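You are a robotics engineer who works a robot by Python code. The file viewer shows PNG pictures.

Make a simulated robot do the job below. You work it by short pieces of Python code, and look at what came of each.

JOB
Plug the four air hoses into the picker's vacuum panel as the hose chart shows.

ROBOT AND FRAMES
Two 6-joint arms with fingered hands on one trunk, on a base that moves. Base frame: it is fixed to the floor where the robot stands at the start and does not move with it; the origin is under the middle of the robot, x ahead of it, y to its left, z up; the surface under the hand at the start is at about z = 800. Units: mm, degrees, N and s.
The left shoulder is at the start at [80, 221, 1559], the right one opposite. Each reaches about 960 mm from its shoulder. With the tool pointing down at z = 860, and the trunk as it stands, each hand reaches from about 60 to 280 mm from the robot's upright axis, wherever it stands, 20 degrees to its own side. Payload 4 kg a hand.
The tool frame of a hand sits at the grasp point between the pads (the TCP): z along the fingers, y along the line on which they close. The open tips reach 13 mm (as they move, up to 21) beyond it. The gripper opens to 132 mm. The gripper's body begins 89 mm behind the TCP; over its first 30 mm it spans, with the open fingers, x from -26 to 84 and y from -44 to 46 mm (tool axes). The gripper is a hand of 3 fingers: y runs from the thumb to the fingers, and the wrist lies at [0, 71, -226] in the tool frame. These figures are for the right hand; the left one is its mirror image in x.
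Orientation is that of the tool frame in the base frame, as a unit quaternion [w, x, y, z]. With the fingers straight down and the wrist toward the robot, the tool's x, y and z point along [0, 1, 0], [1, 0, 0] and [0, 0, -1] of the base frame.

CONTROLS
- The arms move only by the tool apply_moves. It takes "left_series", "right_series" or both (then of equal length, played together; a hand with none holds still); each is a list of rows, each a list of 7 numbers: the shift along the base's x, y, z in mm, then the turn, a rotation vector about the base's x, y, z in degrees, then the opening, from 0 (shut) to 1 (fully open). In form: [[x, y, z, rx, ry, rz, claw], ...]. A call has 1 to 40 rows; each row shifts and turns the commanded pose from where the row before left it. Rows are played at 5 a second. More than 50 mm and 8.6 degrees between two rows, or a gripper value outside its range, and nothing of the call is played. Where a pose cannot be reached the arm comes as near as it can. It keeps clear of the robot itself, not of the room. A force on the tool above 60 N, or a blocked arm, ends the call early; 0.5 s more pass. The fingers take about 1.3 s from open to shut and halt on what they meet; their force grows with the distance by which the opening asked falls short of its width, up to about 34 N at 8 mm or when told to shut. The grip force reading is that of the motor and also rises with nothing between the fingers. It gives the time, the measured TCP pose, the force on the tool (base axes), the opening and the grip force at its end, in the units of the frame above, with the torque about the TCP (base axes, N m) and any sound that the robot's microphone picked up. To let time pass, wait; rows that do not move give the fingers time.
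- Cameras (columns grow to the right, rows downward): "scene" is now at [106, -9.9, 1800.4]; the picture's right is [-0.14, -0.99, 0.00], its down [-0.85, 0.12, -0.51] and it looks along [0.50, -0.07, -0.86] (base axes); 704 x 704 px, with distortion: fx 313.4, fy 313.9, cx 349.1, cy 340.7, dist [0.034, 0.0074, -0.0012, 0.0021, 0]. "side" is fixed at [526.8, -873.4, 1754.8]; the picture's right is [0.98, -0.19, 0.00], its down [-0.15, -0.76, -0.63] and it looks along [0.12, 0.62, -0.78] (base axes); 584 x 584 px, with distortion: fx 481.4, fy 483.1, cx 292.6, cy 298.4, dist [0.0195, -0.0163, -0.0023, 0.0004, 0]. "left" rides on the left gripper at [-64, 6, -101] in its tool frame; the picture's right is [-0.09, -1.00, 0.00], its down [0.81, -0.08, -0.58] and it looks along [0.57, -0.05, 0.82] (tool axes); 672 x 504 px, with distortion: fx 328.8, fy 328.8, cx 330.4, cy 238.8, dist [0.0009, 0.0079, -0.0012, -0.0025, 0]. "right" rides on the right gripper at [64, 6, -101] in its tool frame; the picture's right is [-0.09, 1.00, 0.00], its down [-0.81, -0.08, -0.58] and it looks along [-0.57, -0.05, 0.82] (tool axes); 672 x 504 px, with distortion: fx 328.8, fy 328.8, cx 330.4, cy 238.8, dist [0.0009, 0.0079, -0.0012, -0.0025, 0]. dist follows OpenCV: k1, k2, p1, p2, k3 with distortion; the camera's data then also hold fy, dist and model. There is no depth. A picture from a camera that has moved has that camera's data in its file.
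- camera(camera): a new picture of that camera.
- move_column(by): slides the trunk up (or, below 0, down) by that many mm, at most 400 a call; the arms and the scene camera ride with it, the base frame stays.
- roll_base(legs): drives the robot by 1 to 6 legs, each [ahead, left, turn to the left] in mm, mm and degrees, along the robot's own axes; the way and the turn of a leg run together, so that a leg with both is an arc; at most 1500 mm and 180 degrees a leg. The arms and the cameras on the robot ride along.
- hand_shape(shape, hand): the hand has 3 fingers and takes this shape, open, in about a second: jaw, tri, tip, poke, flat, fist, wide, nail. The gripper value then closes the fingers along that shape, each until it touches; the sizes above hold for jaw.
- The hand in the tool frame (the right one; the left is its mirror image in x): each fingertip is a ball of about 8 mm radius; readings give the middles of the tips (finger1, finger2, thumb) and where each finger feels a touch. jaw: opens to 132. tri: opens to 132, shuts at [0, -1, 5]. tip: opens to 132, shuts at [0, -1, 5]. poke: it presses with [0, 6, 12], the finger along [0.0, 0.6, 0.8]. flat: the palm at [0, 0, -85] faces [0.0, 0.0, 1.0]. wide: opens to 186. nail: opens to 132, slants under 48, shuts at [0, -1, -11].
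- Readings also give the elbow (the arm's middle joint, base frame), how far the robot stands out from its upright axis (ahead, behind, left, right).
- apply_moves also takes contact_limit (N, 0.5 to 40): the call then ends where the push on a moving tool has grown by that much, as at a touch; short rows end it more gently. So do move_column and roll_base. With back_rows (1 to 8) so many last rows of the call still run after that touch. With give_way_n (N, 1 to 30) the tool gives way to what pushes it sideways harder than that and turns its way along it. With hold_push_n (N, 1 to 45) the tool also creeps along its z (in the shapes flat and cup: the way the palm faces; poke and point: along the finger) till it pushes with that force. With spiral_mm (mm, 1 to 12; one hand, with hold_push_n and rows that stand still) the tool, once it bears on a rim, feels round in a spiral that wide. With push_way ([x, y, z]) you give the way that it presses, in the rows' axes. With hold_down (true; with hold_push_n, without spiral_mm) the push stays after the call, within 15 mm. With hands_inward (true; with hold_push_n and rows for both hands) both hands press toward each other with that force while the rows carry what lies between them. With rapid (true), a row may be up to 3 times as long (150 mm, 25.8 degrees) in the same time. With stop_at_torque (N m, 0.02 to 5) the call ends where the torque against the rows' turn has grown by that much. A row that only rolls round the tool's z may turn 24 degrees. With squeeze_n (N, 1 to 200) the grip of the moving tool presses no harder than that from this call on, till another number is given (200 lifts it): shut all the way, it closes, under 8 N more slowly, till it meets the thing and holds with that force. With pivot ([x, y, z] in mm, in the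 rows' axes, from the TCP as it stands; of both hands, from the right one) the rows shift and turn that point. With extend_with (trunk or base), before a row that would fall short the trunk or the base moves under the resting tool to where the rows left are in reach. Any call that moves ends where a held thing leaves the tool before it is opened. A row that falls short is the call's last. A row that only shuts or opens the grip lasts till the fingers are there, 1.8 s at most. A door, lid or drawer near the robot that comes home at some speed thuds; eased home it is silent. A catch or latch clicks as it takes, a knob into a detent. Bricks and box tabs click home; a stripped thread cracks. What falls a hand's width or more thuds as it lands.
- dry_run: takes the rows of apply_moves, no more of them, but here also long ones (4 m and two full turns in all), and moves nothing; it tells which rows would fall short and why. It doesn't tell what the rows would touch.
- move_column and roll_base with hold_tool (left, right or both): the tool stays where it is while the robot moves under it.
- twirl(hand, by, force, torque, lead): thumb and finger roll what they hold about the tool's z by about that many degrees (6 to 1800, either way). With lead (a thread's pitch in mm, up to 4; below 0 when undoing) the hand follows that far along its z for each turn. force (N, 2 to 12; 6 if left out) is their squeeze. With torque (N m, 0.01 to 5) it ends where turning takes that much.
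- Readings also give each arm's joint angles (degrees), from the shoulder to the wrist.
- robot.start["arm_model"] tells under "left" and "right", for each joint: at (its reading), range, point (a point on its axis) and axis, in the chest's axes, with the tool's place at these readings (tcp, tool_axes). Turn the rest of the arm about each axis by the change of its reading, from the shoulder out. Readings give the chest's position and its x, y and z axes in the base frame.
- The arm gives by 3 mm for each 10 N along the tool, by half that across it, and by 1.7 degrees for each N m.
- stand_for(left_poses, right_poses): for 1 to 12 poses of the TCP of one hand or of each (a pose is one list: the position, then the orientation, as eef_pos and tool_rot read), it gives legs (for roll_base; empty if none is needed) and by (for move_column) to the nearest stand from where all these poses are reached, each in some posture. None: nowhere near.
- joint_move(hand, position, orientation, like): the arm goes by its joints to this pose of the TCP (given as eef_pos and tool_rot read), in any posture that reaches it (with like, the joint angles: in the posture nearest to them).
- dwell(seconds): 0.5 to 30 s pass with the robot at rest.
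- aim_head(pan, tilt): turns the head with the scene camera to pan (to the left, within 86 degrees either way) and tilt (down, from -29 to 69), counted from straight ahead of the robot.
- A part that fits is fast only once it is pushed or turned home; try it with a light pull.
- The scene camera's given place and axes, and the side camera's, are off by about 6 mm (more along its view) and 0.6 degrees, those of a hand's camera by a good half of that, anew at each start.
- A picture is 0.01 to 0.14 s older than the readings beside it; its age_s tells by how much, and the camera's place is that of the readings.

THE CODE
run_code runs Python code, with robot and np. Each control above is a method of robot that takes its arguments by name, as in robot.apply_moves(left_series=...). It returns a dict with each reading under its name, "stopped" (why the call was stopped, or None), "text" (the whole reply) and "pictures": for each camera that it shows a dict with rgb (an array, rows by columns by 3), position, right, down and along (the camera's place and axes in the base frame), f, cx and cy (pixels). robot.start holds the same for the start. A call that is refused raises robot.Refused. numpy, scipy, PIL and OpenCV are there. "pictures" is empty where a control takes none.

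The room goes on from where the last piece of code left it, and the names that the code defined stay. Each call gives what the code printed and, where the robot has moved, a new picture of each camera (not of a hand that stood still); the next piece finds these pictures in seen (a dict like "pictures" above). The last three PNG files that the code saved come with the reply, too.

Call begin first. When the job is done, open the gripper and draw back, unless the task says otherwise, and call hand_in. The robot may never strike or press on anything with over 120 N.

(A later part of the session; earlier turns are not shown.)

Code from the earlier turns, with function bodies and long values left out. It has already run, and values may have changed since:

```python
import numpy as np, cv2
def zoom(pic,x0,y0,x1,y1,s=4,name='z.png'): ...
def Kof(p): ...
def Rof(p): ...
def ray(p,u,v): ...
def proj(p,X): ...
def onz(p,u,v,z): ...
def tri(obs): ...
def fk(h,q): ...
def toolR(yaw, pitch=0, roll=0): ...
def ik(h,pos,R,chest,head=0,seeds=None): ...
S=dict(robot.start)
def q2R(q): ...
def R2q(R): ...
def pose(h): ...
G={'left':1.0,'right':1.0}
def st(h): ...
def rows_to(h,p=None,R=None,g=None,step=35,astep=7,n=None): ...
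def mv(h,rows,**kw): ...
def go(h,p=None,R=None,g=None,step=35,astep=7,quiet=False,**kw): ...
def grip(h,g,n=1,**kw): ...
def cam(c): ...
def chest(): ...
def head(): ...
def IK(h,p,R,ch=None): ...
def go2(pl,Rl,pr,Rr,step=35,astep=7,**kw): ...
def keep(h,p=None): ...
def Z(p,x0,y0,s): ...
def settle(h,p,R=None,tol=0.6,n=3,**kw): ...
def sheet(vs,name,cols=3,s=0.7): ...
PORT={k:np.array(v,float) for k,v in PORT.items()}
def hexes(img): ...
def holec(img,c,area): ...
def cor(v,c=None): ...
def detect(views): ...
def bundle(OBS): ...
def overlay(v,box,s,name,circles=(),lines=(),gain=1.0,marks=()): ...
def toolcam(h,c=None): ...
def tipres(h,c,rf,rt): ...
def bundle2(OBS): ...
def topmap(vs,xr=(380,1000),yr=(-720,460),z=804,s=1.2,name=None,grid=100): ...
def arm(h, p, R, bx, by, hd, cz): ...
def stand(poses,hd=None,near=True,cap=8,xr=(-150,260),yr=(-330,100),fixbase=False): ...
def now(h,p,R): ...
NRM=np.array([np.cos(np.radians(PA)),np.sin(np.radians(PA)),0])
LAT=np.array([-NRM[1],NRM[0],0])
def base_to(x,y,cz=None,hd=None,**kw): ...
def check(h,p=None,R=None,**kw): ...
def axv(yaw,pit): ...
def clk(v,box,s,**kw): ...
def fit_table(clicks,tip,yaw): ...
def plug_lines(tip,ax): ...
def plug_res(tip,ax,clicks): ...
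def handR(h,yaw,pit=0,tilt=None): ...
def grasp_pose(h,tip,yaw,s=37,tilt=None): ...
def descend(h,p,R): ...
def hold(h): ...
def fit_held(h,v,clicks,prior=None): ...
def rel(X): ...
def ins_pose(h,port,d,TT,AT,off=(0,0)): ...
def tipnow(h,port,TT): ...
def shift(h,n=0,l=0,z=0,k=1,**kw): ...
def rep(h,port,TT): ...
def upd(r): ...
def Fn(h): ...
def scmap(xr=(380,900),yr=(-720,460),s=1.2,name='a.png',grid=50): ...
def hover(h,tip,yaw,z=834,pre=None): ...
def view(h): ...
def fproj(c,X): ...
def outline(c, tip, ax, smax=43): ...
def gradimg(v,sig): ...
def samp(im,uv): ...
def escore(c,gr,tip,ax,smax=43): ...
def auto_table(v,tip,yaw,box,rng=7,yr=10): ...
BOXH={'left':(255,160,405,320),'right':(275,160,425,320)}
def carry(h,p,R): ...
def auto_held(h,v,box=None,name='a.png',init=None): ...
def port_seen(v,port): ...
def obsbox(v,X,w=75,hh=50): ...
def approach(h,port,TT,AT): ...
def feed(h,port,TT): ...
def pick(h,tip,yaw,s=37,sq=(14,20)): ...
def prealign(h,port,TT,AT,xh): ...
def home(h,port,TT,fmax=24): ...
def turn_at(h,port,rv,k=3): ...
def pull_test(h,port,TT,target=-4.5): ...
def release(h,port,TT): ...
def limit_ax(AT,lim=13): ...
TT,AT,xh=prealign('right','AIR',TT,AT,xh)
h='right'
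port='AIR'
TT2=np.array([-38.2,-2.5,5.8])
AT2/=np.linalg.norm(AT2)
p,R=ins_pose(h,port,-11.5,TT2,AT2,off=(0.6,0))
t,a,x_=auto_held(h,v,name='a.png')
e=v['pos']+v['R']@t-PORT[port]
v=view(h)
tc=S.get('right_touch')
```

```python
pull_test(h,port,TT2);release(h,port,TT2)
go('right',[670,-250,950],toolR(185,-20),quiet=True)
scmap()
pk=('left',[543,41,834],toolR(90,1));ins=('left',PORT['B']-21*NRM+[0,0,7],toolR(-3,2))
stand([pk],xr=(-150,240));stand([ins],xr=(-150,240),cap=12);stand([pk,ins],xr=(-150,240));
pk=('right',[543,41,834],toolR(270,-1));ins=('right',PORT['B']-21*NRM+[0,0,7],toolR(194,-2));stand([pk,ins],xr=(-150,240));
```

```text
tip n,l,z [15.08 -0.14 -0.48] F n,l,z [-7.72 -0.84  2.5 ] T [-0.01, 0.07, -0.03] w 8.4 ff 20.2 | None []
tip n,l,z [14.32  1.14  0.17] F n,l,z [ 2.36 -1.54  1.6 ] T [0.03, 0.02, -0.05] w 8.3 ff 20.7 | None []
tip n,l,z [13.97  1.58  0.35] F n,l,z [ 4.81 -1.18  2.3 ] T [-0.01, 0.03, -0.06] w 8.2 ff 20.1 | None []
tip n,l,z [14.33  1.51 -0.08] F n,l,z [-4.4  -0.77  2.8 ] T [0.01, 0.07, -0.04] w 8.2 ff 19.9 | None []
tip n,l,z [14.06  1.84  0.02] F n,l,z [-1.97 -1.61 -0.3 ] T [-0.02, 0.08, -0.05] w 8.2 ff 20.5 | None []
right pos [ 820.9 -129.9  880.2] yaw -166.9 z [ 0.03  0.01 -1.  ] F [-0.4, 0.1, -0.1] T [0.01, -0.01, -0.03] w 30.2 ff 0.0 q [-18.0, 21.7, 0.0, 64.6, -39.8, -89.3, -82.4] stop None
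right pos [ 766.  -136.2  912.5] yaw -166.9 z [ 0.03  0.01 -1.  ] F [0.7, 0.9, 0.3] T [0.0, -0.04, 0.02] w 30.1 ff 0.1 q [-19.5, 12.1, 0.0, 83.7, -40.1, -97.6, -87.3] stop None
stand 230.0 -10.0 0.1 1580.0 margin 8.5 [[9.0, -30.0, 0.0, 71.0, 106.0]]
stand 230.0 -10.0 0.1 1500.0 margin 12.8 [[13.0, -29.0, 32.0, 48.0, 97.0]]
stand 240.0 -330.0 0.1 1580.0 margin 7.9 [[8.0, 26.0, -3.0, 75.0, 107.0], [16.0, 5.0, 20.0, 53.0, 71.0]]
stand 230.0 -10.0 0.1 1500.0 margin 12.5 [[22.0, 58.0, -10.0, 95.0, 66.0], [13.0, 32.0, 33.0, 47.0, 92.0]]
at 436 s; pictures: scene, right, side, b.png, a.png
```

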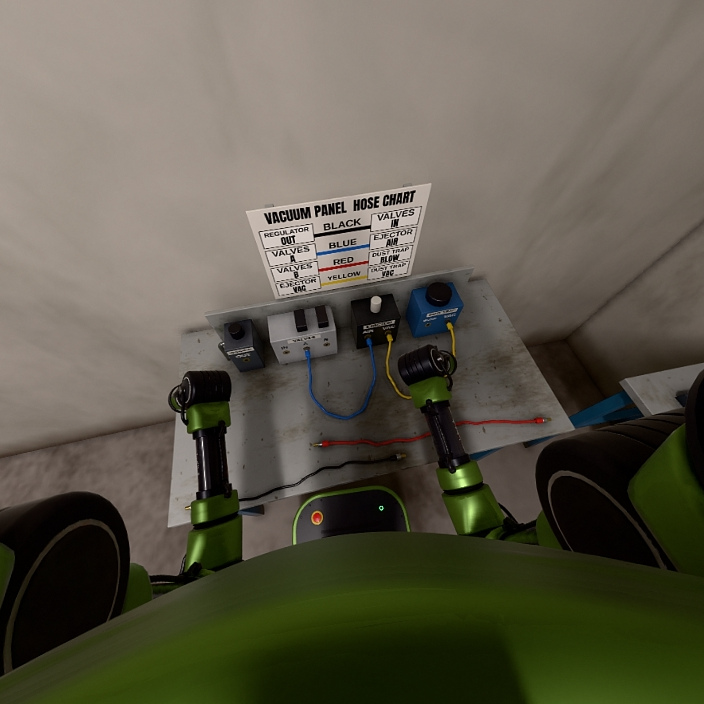

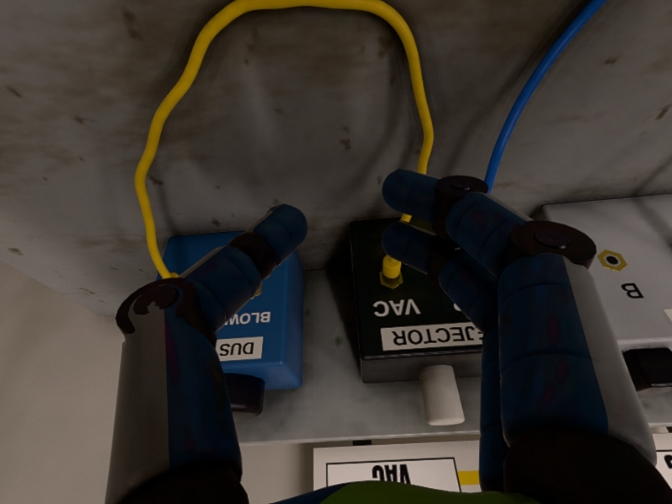

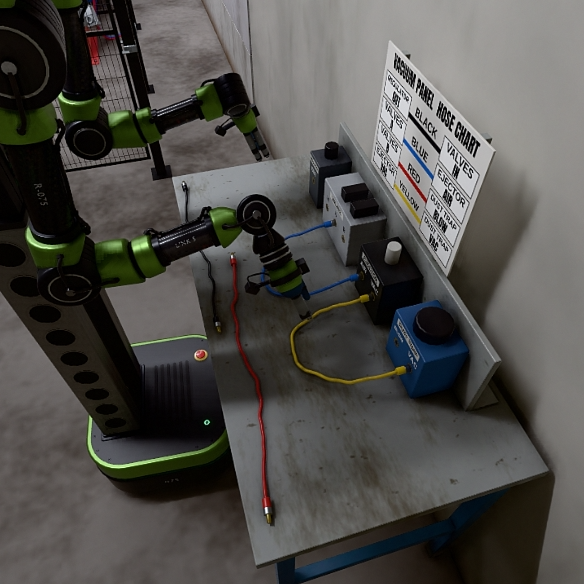

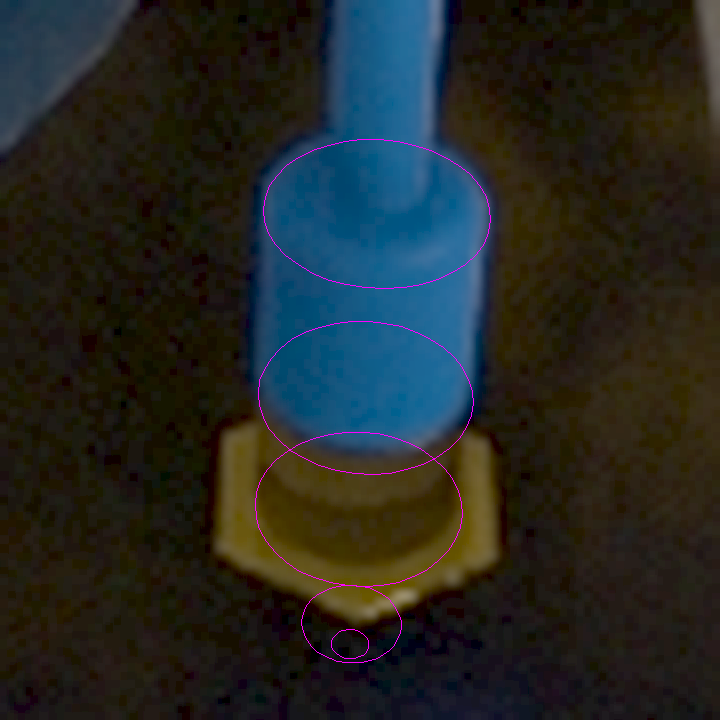

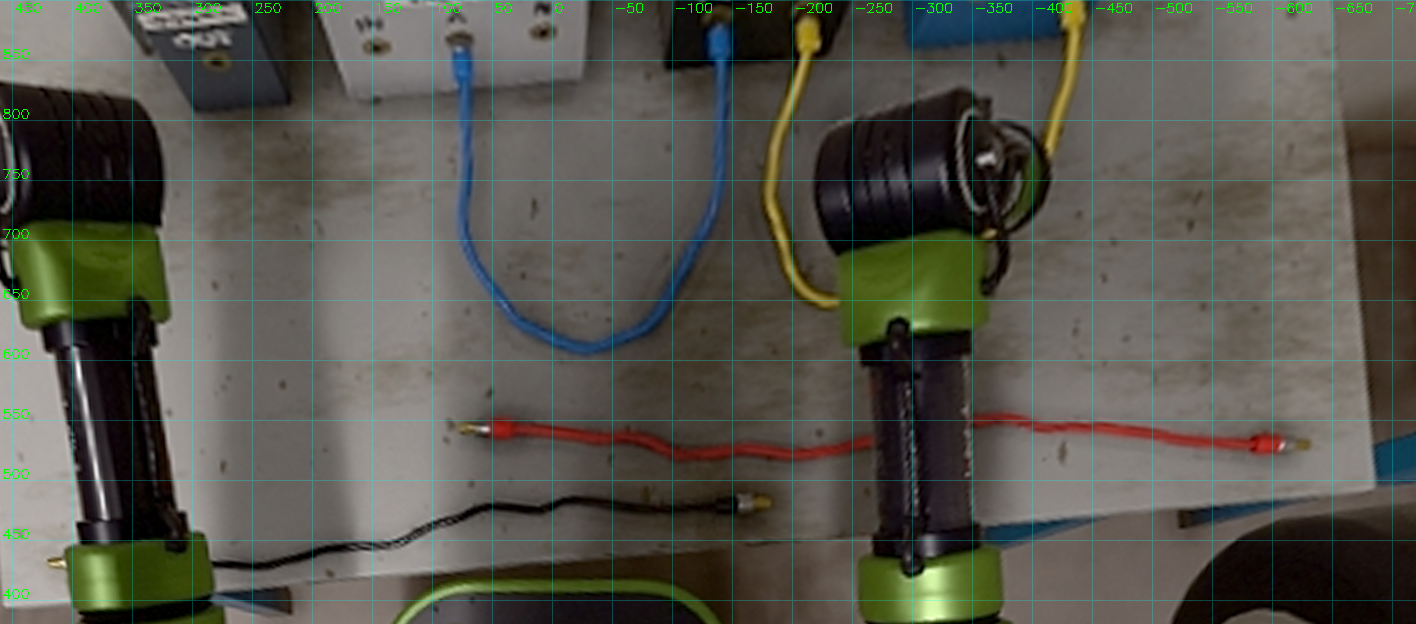

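```python
base_to(*S['robot x, y, heading'][:2],1580)
go('left',[590,110,900],toolR(20,8),quiet=True)
v,box=hover('left',(543,78),90)
tip,yaw=auto_table(v,(543,78),90,box)
```

```text
base [227.4, -8.4, 0.1] [229.9, -6.4, 1580.4] None
every row is in reach
every row is in reach
left pos [543.6  39.8 832.3] yaw 90.3 z [ 0.    0.01 -1.  ] F [0.0, -0.4, 0.1] T [0.03, -0.02, 0.02] w 36.9 ff 0.1 q [-30.6, 0.7, 0.0, 70.2, 19.0, -106.2, 29.9] stop None
plug [540.52  75.61  89.93] score 1.08124056859191
at 445 s; pictures: scene, right, left, side, a.png
```

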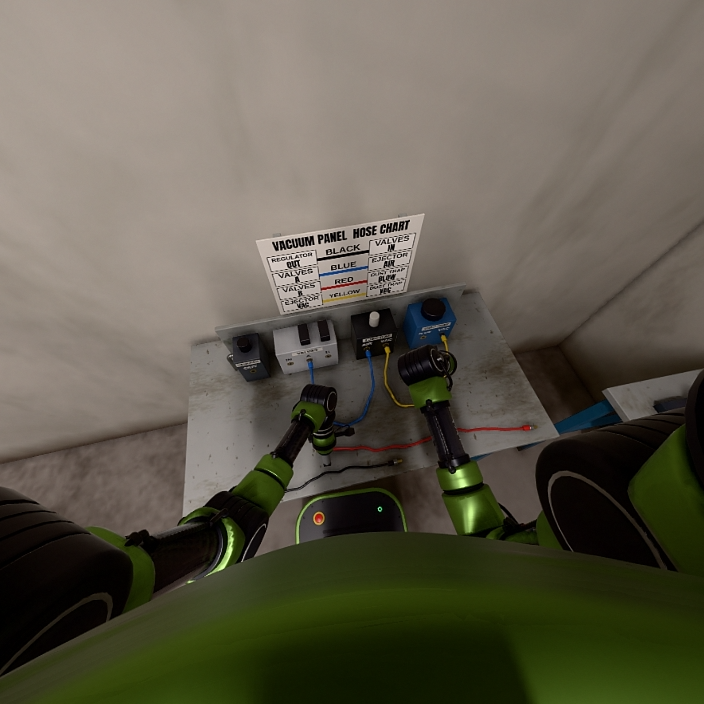

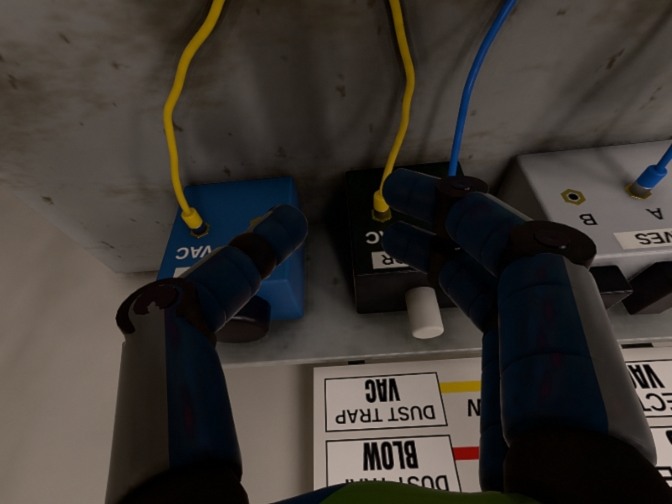

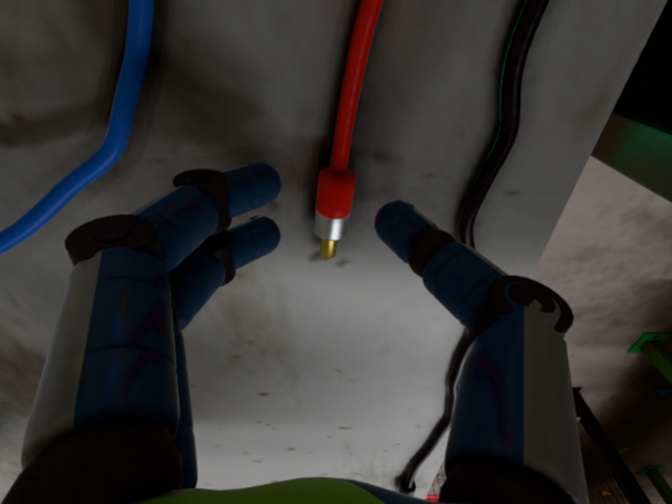

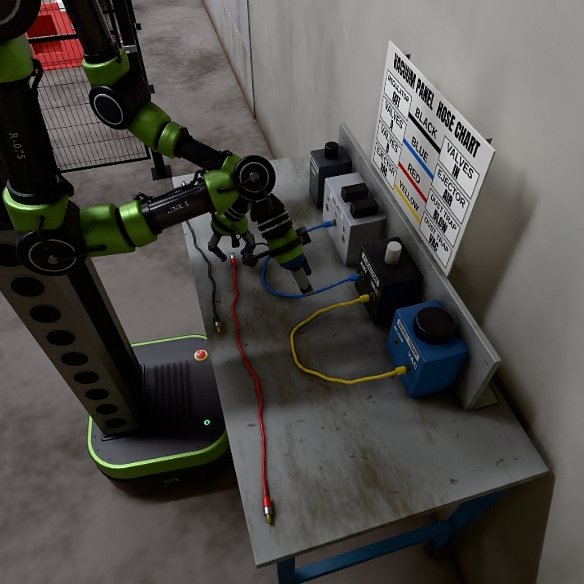

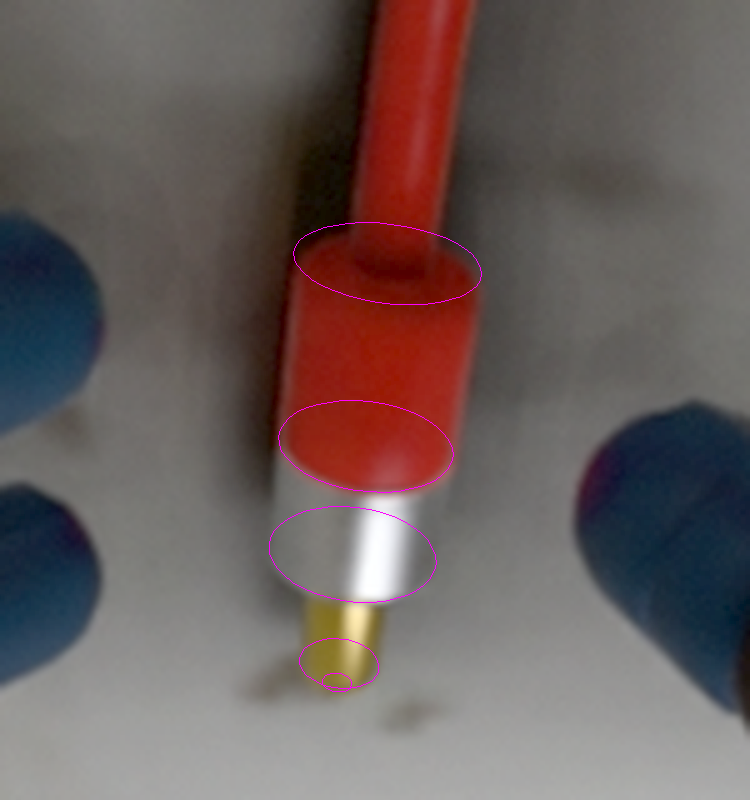

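```python
res=pick('left',tip,yaw,s=37.3)
for q in [([630,110,845],toolR(65,1)),([720,70,885],toolR(25,1)),([770,3,882],toolR(-3,2)),([810,5,882],toolR(-3,2))]: print(now('left',*q))
```

```text
left pos [540.   37.  815.2] yaw 90.2 z [-0.01  0.01 -1.  ] F [0.6, 1.6, 6.6] T [-0.06, -0.03, 0.03] w 31.0 ff 0.0 q [-31.1, 2.7, 0.0, 64.4, 19.2, -102.8, 29.1] stop None
plug [539.24  77.08  89.75] score 1.0477301094552278
err [ 2.71 -0.92  0.04]
left pos [539.9  40.6 814.6] yaw 90.2 z [-0.01  0.01 -1.  ] F [-1.6, -0.3, 5.2] T [-0.04, -0.07, -0.05] w 29.6 ff 0.1 q [-30.9, 2.2, 0.0, 64.9, 19.1, -102.9, 28.9] stop None
plug [541.71  78.16  89.82] score 1.0199356239503945
err [ 0.18  1.69 -0.01]
left pos [541.7  40.7 815.2] yaw 90.2 z [-0.01  0.01 -1.  ] F [0.7, 0.6, 3.9] T [-0.03, -0.04, 0.0] w 32.2 ff 0.1 q [-30.6, 2.4, 0.0, 64.6, 18.9, -103.0, 28.7] stop None
plug [540.68  77.49  89.8 ] score 1.0587880437621444
err [-0.59 -1.16  0.  ]
left pos [541.4  41.  814.9] yaw 90.2 z [-0.01  0.01 -1.  ] F [-0.5, 0.1, 2.4] T [-0.04, -0.03, 0.02] w 14.0 ff 10.4 q [-30.5, 2.5, 0.0, 64.5, 18.9, -103.1, 28.6] stop None
w 14.0 ff 10.4 tips [[-11.4, 14.8, 5.3], [12.2, 13.6, 5.5], [-0.4, -13.8, 4.0]] touch [[-12.0, 10.8, 9.4], [11.1, 8.1, 6.5], [0.3, -8.3, 5.5]] stop None
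w 13.7 ff 10.3 tips [[-12.4, 14.6, 4.6], [12.2, 13.6, 5.5], [0.2, -13.2, 3.4]] touch [[-9.5, 8.7, 4.7], [10.9, 7.9, 6.2], [0.0, -7.3, 4.7]] stop None
left pos [542.1  39.9 826.4] yaw 90.2 z [-0.01  0.01 -1.  ] F [-0.6, 0.2, 0.1] T [-0.01, 0.0, 0.0] w 12.3 ff 14.3 q [-30.6, 1.5, 0.0, 68.0, 19.1, -105.3, 29.6] stop None
w 12.3 ff 14.3 tips [[-12.1, 13.6, 4.4], [11.7, 13.6, 5.8], [0.5, -12.8, 3.2]] touch [[-9.4, 8.5, 4.7], [10.8, 7.8, 5.7], [0.4, -6.4, 4.5]] stop None
held [36.5  -1.96  7.71 -4.07  1.84] mid [-0.39  0.66  6.53] score 1.08132533923743 [np.float64(1.081), np.float64(1.081), np.float64(0.997), np.float64(1.08), np.float64(1.081)]
[  5. -19.   9.  62. 110.]
[ 11. -25.  21.  52. 104.]
[  4. -32.  34.  30.  85.]
[-99. -29.  44.  12.  78.]
at 461 s; pictures: scene, left, side, a.png, b.png
```

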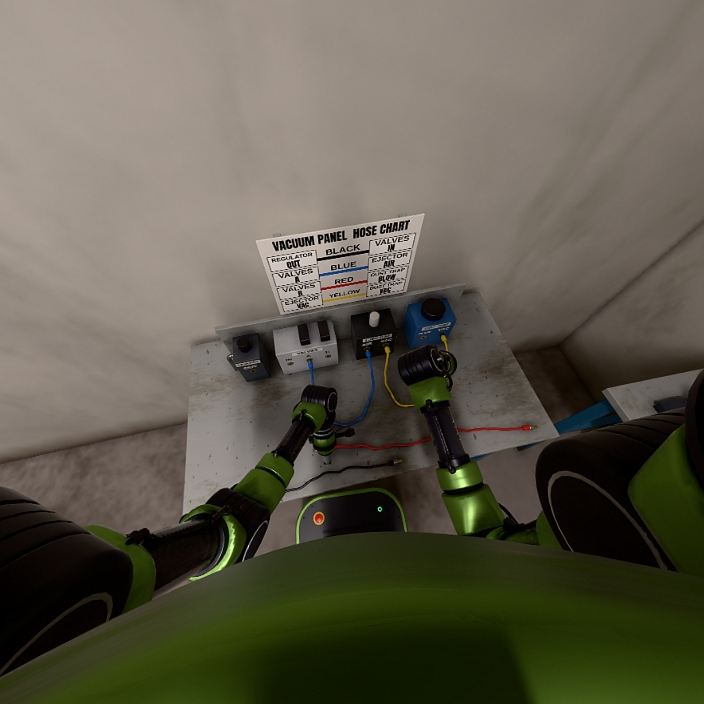

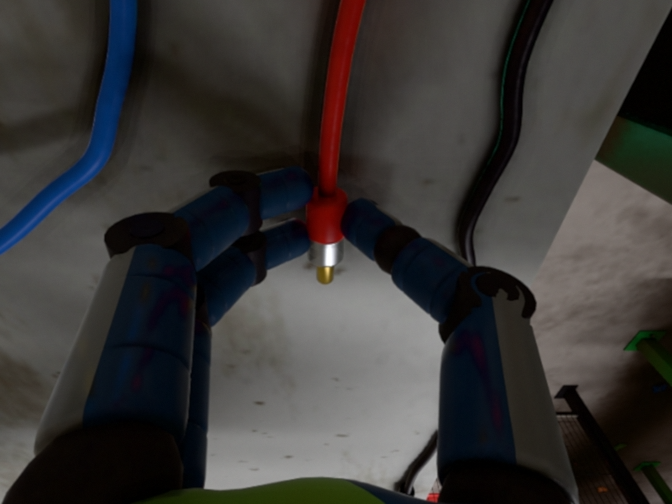

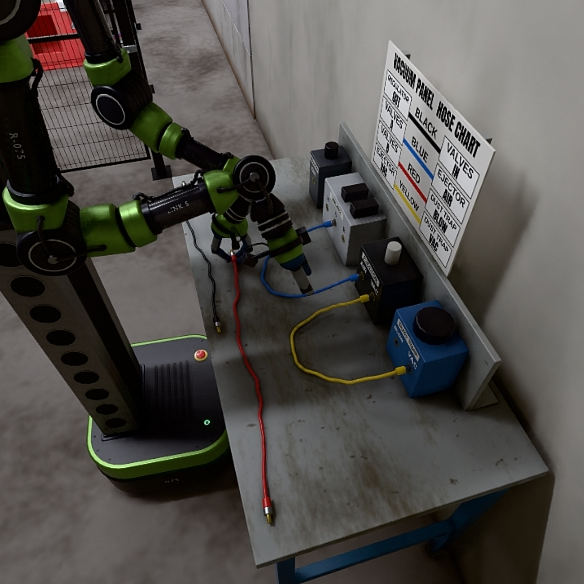

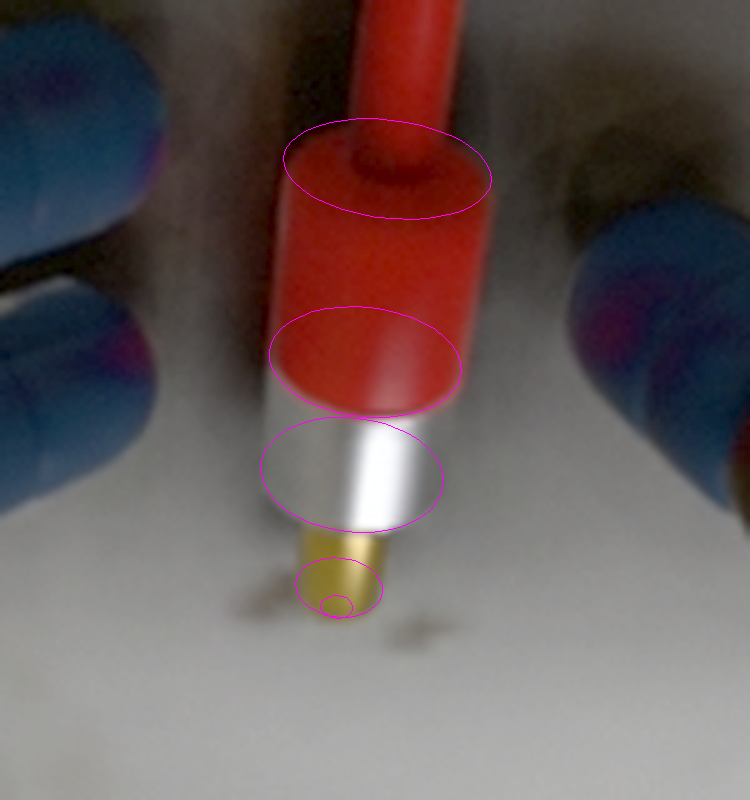

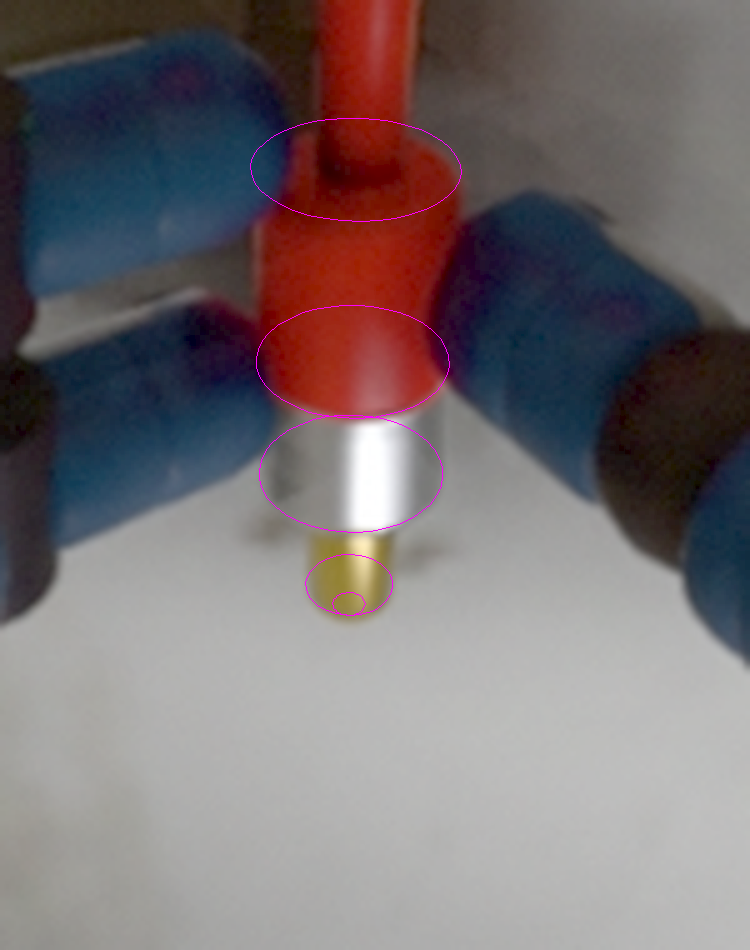

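```python
carry('left',[625,115,845],toolR(65,1)) and carry('left',[715,70,888],toolR(25,1))
```

```text
[  4. -19.   8.  63. 111.]
every row is in reach
left pos [622.3 115.7 843.1] yaw 65.0 z [ 0.01  0.01 -1.  ] F [-0.5, 0.1, -0.2] T [0.0, -0.01, 0.02] w 11.9 ff 13.8 q [-19.8, 7.5, 0.0, 63.9, -4.6, -111.0, -5.5] stop None
w 11.9 ff 13.8 tips [[-12.1, 13.6, 4.4], [11.7, 13.6, 5.8], [0.2, -13.3, 4.6]] touch [[-9.9, 8.2, 4.6], [10.2, 7.0, 5.7], [0.6, -6.8, 5.8]] stop None
[ 10. -26.  20.  54. 105.]
every row is in reach
left pos [717.8  70.1 890.3] yaw 25.0 z [ 0.01  0.01 -1.  ] F [0.4, -0.5, 1.1] T [-0.02, -0.02, -0.01] w 11.8 ff 13.9 q [-26.2, 19.8, 0.0, 55.3, -25.6, -105.8, -39.4] stop None
w 11.8 ff 13.9 tips [[-12.1, 13.6, 4.4], [11.7, 13.6, 5.8], [0.2, -13.3, 4.6]] touch [[-9.0, 9.0, 5.3], [11.1, 7.1, 6.0], [0.4, -7.4, 5.2]] stop None
at 466 s; pictures: scene, left, side
```

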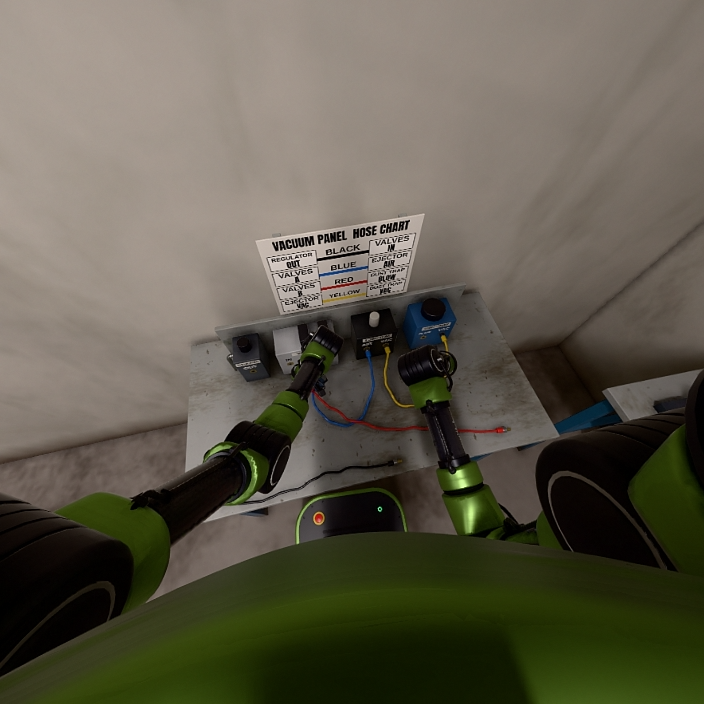

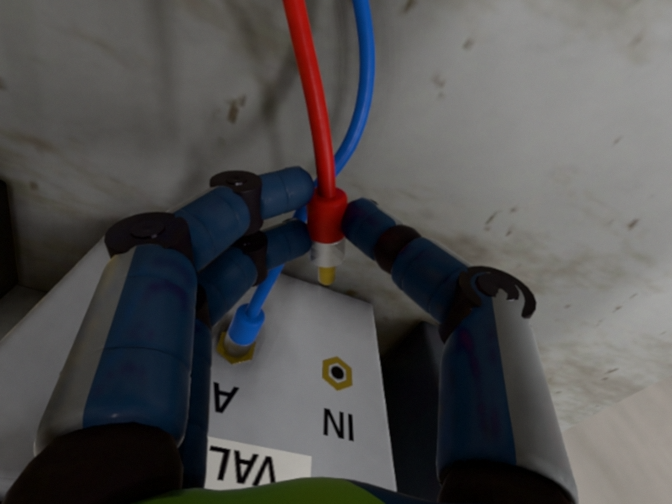

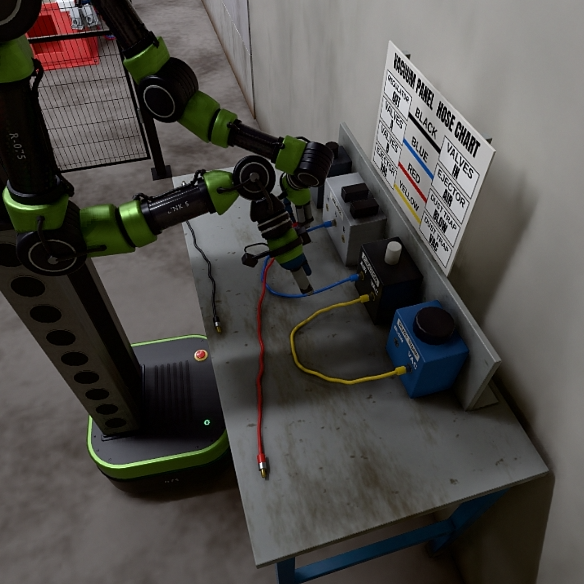

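```python
go('right',[660,-340,1020],toolR(185,-20),quiet=True)
carry('left',[755,8,885],toolR(3,1))
upd(robot.move_column(by=-75,hold_tool='left'));print(chest(),S['stopped'])
carry('left',[772,1,882],toolR(-2,2))
upd(robot.dwell(seconds=0.6));v=view('left')
TT,AT,xh=auto_held('left',v);port_seen(v,'B');print(now('left',*ins_pose('left','B',-18,TT,AT)))
TT,AT,xh=prealign('left','B',TT,AT,xh)
approach('left','B',TT,limit_ax(AT))
```

```text
[  6. -32.  32.  35.  91.]
every row is in reach
left pos [755.2   8.6 882.2] yaw 2.6 z [ 0.02  0.   -1.  ] F [0.6, -0.5, -0.1] T [0.03, -0.04, -0.02] w 11.8 ff 14.0 q [-32.4, 30.9, 0.0, 35.8, -32.6, -91.1, -48.4] stop None
w 11.8 ff 14.0 tips [[-12.1, 13.6, 4.4], [11.7, 13.6, 5.8], [0.2, -13.3, 4.6]] touch [[-8.9, 8.6, 5.4], [11.0, 7.1, 6.2], [1.5, -6.9, 5.2]] stop None
[ 231.3   -8.1 1507.4] None
[ 14. -32.  27.  56. 101.]
every row is in reach
left pos [773.3   0.2 883.1] yaw -1.7 z [ 0.03 -0.   -1.  ] F [-0.1, 0.1, -0.2] T [0.01, -0.02, -0.05] w 10.7 ff 13.7 q [-32.6, 26.4, 0.0, 56.8, -35.5, -102.0, -60.6] stop None
w 10.7 ff 13.7 tips [[-11.5, 13.3, 5.4], [11.8, 12.2, 5.4], [0.1, -12.0, 3.0]] touch [[-5.9, 10.0, 5.7], [10.2, 7.1, 5.6], [0.8, -7.2, 4.7]] stop None
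held [ 36.3   -6.57   6.77 -11.49   0.52] mid [0.04 0.79 6.44] score 0.9931998382677406 [np.float64(0.993), np.float64(0.993), np.float64(0.993), np.float64(0.993), np.float64(0.993)]
port seen - model: l,z 0.3 1.04
[ 10. -29.  35.  42.  94.]
held [ 36.65  -6.55   7.24 -11.47   0.51] mid [0.39 0.81 6.92] score 0.9800573837433381 [np.float64(0.98)]
[ 16. -31.  28.  54.  99.] [ 11. -29.  34.  44.  94.]
port seen - model: l,z 0.24 0.72
port seen - model: l,z 1.32 0.46
port seen - model: l,z -0.36 1.69
port seen - model: l,z 0.18 0.26
[[ 6.26 -0.25  1.27]
 [ 6.18 -0.85  1.64]
 [ 6.07 -0.5  -0.05]
 [ 6.8  -0.61 -0.26]]
tip n,l,z [-3.35  1.14  0.38] F n,l,z [-0.34  0.64  0.  ] T [-0.02, -0.02, -0.02] w 10.7 ff 14.2 | None []
at 482 s; pictures: scene, right, left, side, b.png, a.png
```

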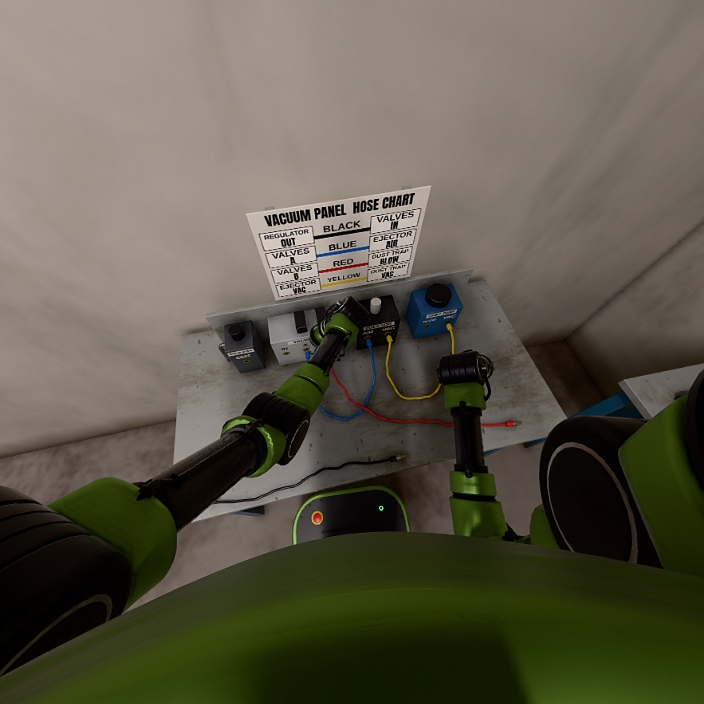

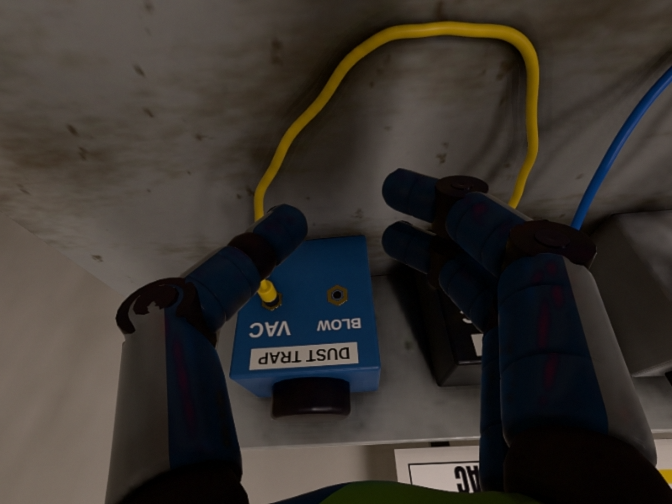

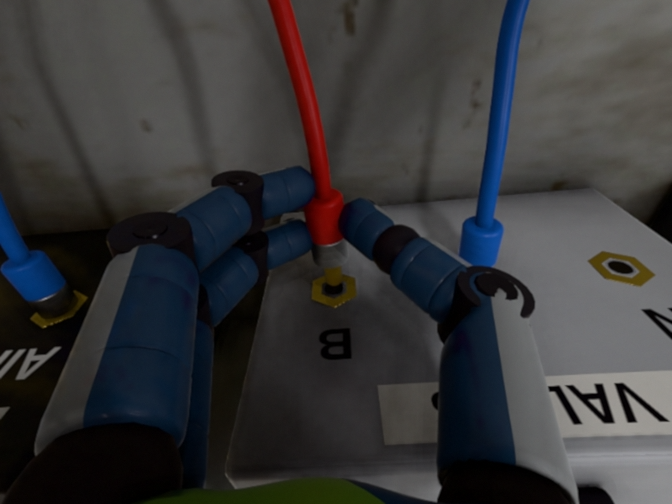

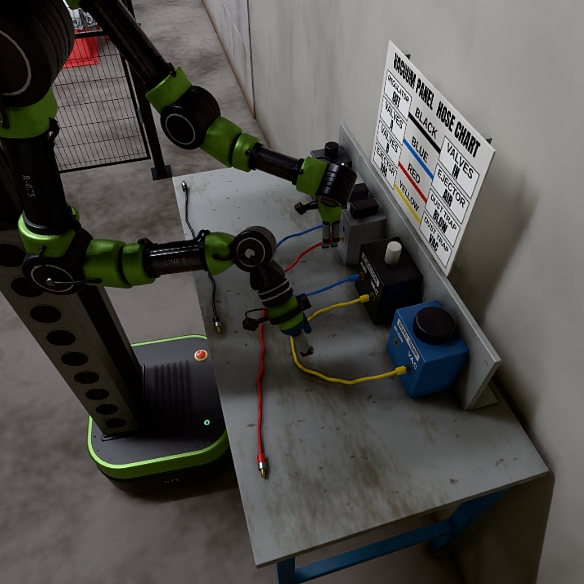

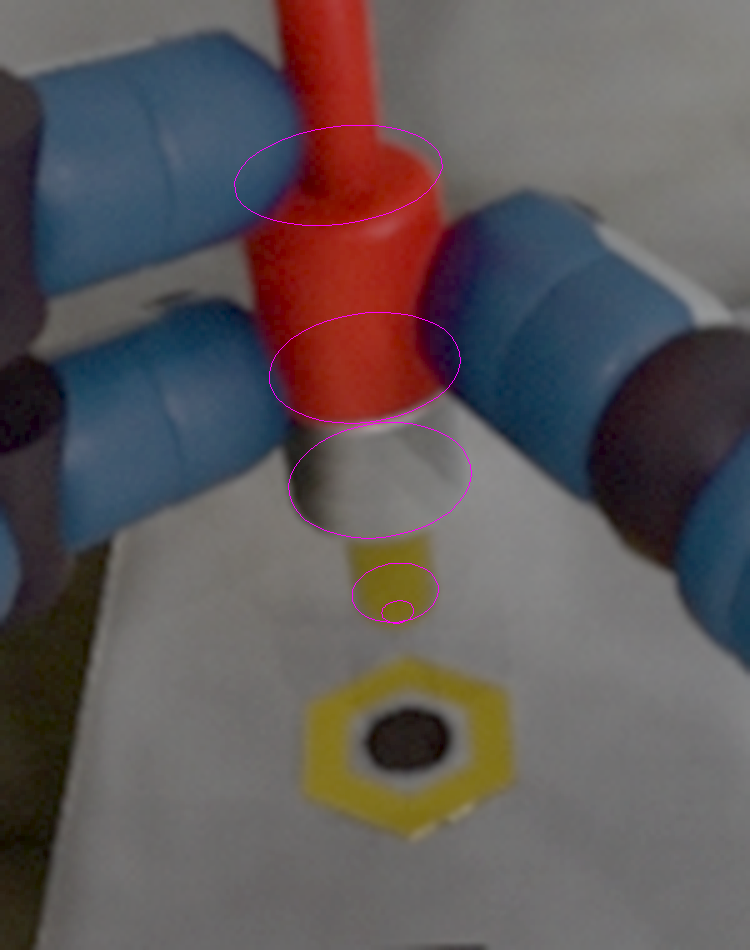

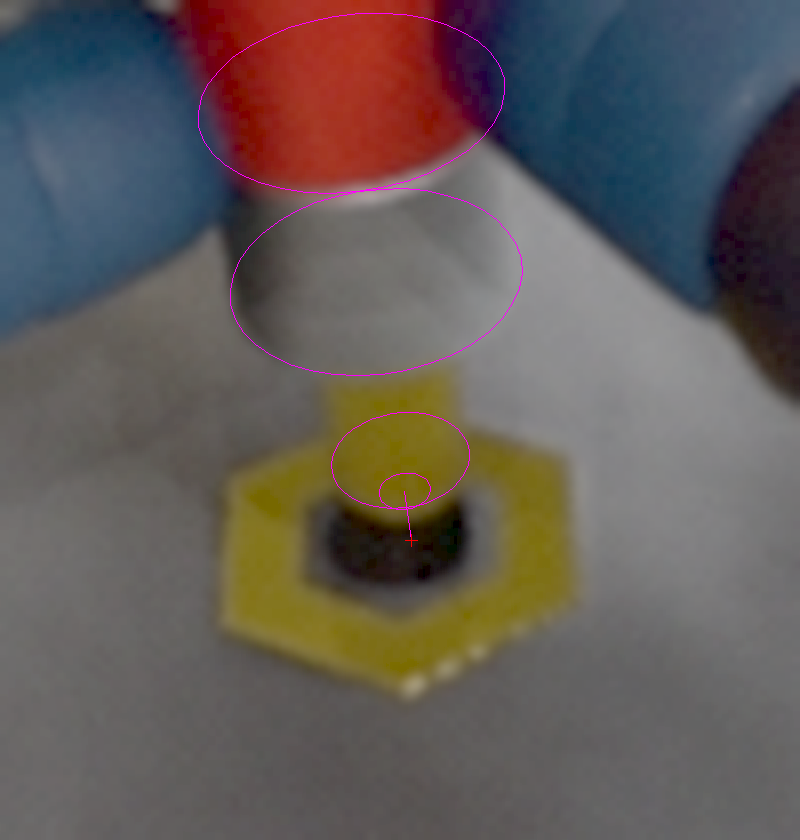

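```python
h='left';port='B'
shift(h,0,-0.5,0)
feed(h,port,TT)
if tipnow(h,port,TT)[0]>5.5:
    turn_at(h,port,[0,0,-1.5],k=1);rep(h,port,TT)
    ok=home(h,port,TT,fmax=21)
```

```text
tip n,l,z [-1.51 -0.64  1.19] F n,l,z [ 0.84 -0.69 -0.3 ] T [0.02, 0.02, 0.01] w 10.7 ff 13.9 | None []
tip n,l,z [ 1.75 -2.17  0.69] F n,l,z [-1.17 -0.69 -0.8 ] T [-0.02, -0.01, 0.02] w 10.7 ff 14.4 | None []
tip n,l,z [ 4.53 -1.54  0.09] F n,l,z [ 0.3  -0.03 -0.3 ] T [0.0, 0.04, 0.03] w 10.4 ff 14.1 | None []
tip n,l,z [ 7.88 -0.97  0.54] F n,l,z [-4.2   0.22 -0.9 ] T [-0.03, 0.03, 0.04] w 10.3 ff 20.2 | None []
tip n,l,z [10.03 -1.49  0.14] F n,l,z [-3.11  0.01 -0.1 ] T [0.03, 0.02, 0.05] w 10.4 ff 19.8 | None []
tip n,l,z [10.23 -1.51  0.14] F n,l,z [-3.45  1.65 -0.3 ] T [-0.01, 0.03, 0.09] w 10.4 ff 20.2 | None []
w 10.4 ff 20.2 tips [[-11.5, 13.3, 5.4], [12.2, 13.0, 5.6], [-0.5, -11.2, 2.5]] touch [[-5.9, 12.0, 4.6], [9.3, 8.2, 5.9], [0.9, -6.1, 5.0]] stop None
tip n,l,z [ 9.59 -0.41  1.07] F n,l,z [-3.84 -0.22  0.  ] T [0.01, -0.01, 0.01] w 10.1 ff 19.6 | None []
tip n,l,z [10.4  -0.27  0.3 ] F n,l,z [-5.27  1.53  1.2 ] T [-0.02, 0.0, 0.01] w 10.0 ff 20.2 | None []
tip n,l,z [10.92 -0.02  0.1 ] F n,l,z [-5.87  0.59  1.  ] T [0.0, 0.0, 0.06] w 9.8 ff 20.1 | None []
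tip n,l,z [12.78  0.6   0.63] F n,l,z [-10.1    0.51   0.9 ] T [0.0, 0.05, 0.02] w 9.7 ff 19.7 | None []
tip n,l,z [12.6  -0.97 -0.62] F n,l,z [-13.53   1.35   2.5 ] T [-0.02, 0.02, -0.04] w 9.7 ff 20.6 | None []
>> heard: snap
tip n,l,z [16.61  0.61 -0.09] F n,l,z [-9.9   1.49  2.6 ] T [0.02, -0.01, -0.01] w 9.6 ff 20.2 | None [('heard', 'snap')]
tip n,l,z [15.76 -0.62 -1.07] F n,l,z [-13.06   3.11   2.7 ] T [0.03, 0.02, 0.0] w 9.6 ff 19.7 | None []
tip n,l,z [15.76 -0.62 -0.97] F n,l,z [-13.29   2.73   2.7 ] T [0.0, 0.04, 0.02] w 9.6 ff 20.0 | None []
w 9.6 ff 20.0 tips [[-11.9, 14.0, 5.3], [12.2, 13.0, 6.2], [-0.1, -9.4, 2.5]] touch [[-5.7, 12.0, 4.0], [10.0, 8.7, 5.5], [0.7, -5.4, 4.6]] stop None
SNAPPED True
at 495 s; pictures: scene, left, side, b.png, a.png
```

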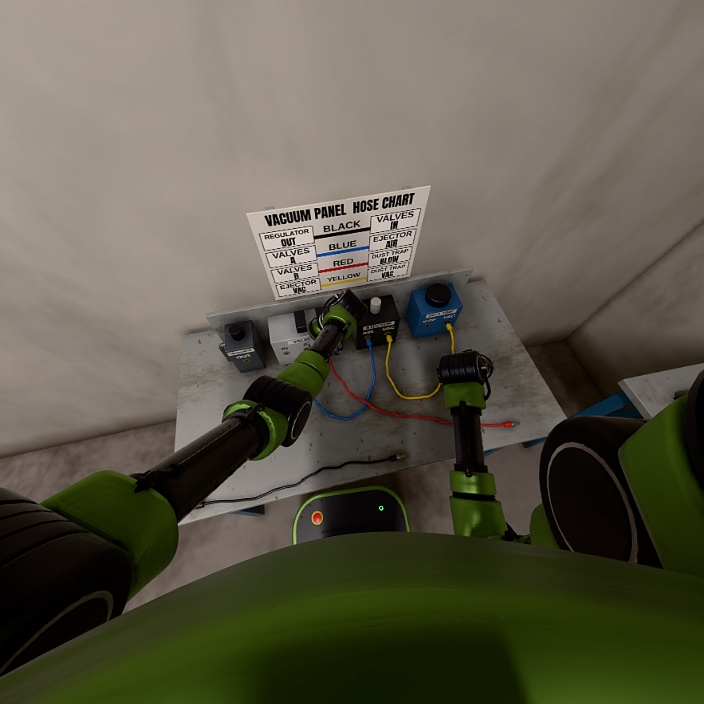

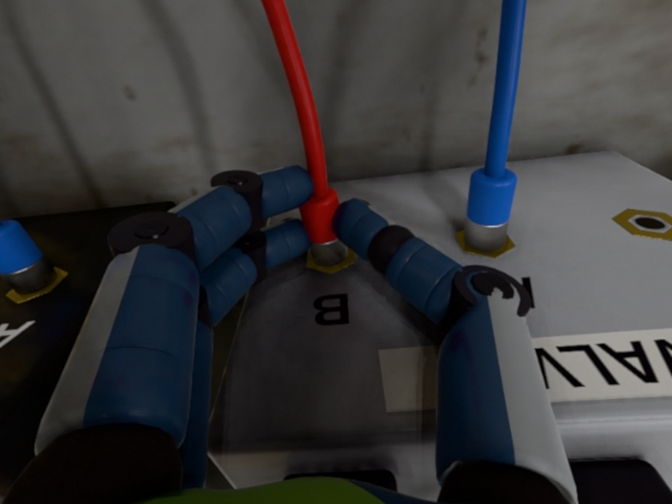

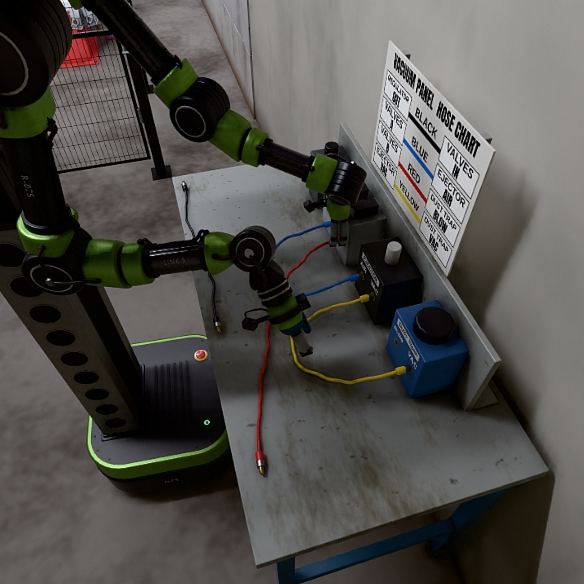

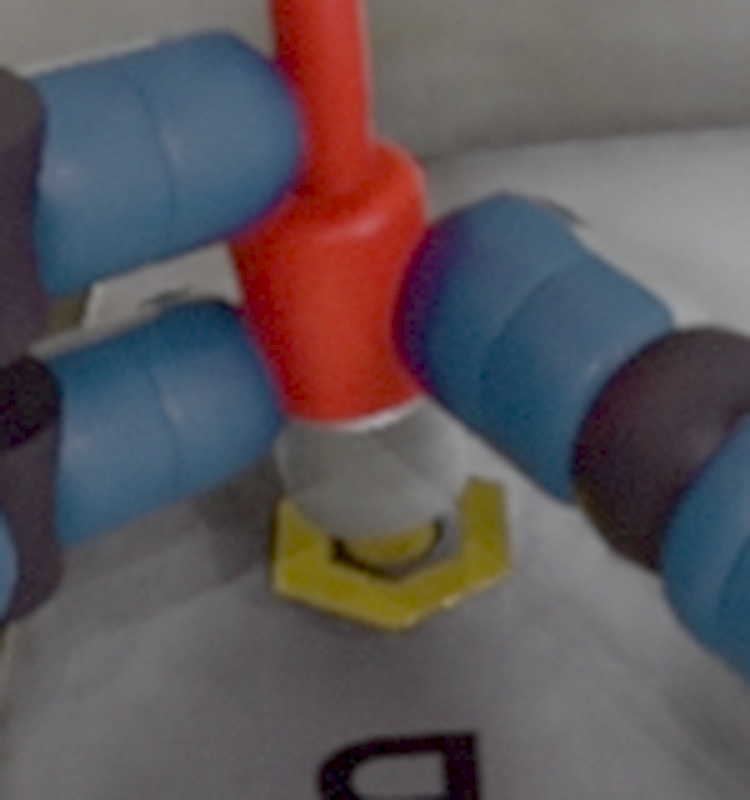

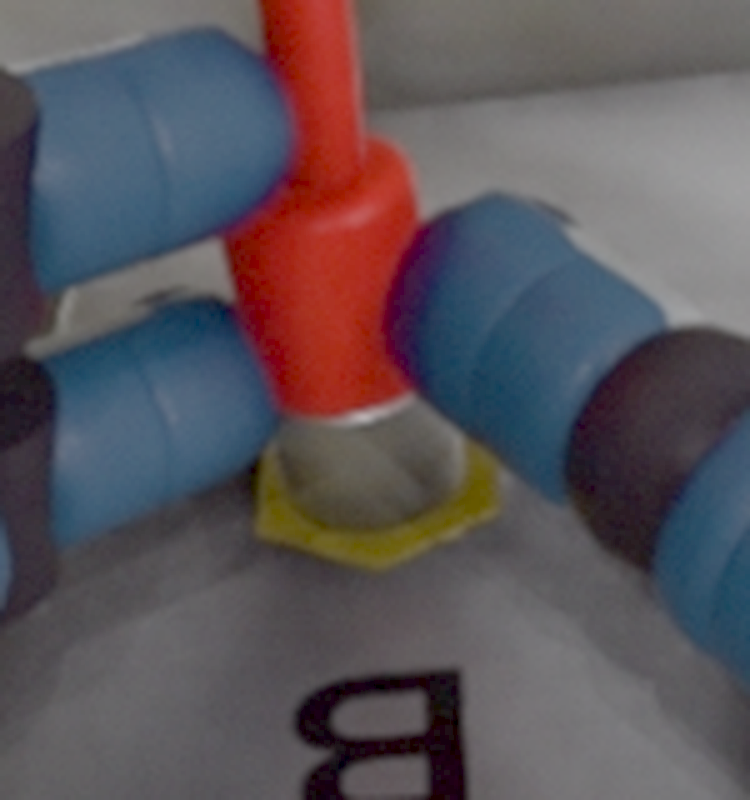

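```python
pull_test(h,port,TT);release(h,port,TT)
go('left',[660,200,950],toolR(5,20),quiet=True)
scmap((450,900),(-680,100),1.7)
pk=('right',[535,-500,834],toolR(85,-1));ins=('right',PORT['BLOW']-21*NRM+[0,0,7],toolR(196,-2))
stand([pk],xr=(-150,240));stand([ins],xr=(-150,240),cap=12);stand([pk,ins],xr=(-150,240));
```

```text
tip n,l,z [17.47 -0.09  0.85] F n,l,z [-2.14  0.72 -1.5 ] T [0.05, -0.03, 0.04] w 9.6 ff 20.6 | None []
tip n,l,z [17.08 -0.18  0.9 ] F n,l,z [3.11 2.   1.1 ] T [0.02, -0.03, 0.05] w 9.7 ff 19.8 | None []
tip n,l,z [15.62 -0.95  1.54] F n,l,z [4.88 1.52 1.  ] T [-0.02, -0.09, 0.03] w 9.7 ff 5.2 | None []
grip slips or plug moves
tip n,l,z [16.15 -1.25  2.24] F n,l,z [-5.79  2.39  3.8 ] T [0.01, 0.05, 0.01] w 9.7 ff 6.4 | None []
tip n,l,z [15.78 -1.07  2.59] F n,l,z [-2.03  0.81  2.2 ] T [0.02, -0.02, 0.0] w 8.9 ff 5.1 | None []
left pos [810.1   5.2 884.7] yaw -7.0 z [ 0.02 -0.01 -1.  ] F [-0.6, 0.3, 0.6] T [0.0, 0.0, -0.05] w 29.9 ff 0.1 q [-30.2, 32.3, 0.0, 47.1, -36.9, -94.9, -65.1] stop None
left pos [757.8   0.1 915.1] yaw -7.0 z [ 0.02 -0.01 -1.  ] F [-1.2, -1.0, 0.4] T [-0.01, 0.01, -0.01] w 29.9 ff 0.0 q [-33.5, 22.2, 0.0, 68.7, -37.4, -106.0, -69.4] stop None
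stand 230.0 -10.0 0.1 1550.0 margin 8.2 [[8.0, -42.0, 7.0, 69.0, 107.0]]
stand 230.0 -10.0 0.1 1510.0 margin 20.5 [[21.0, -4.0, 22.0, 63.0, 72.0]]
stand 230.0 -10.0 0.1 1550.0 margin 8.2 [[8.0, -42.0, 7.0, 69.0, 107.0], [15.0, -4.0, 24.0, 53.0, 65.0]]
at 508 s; pictures: scene, left, side, b.png, a.png
```

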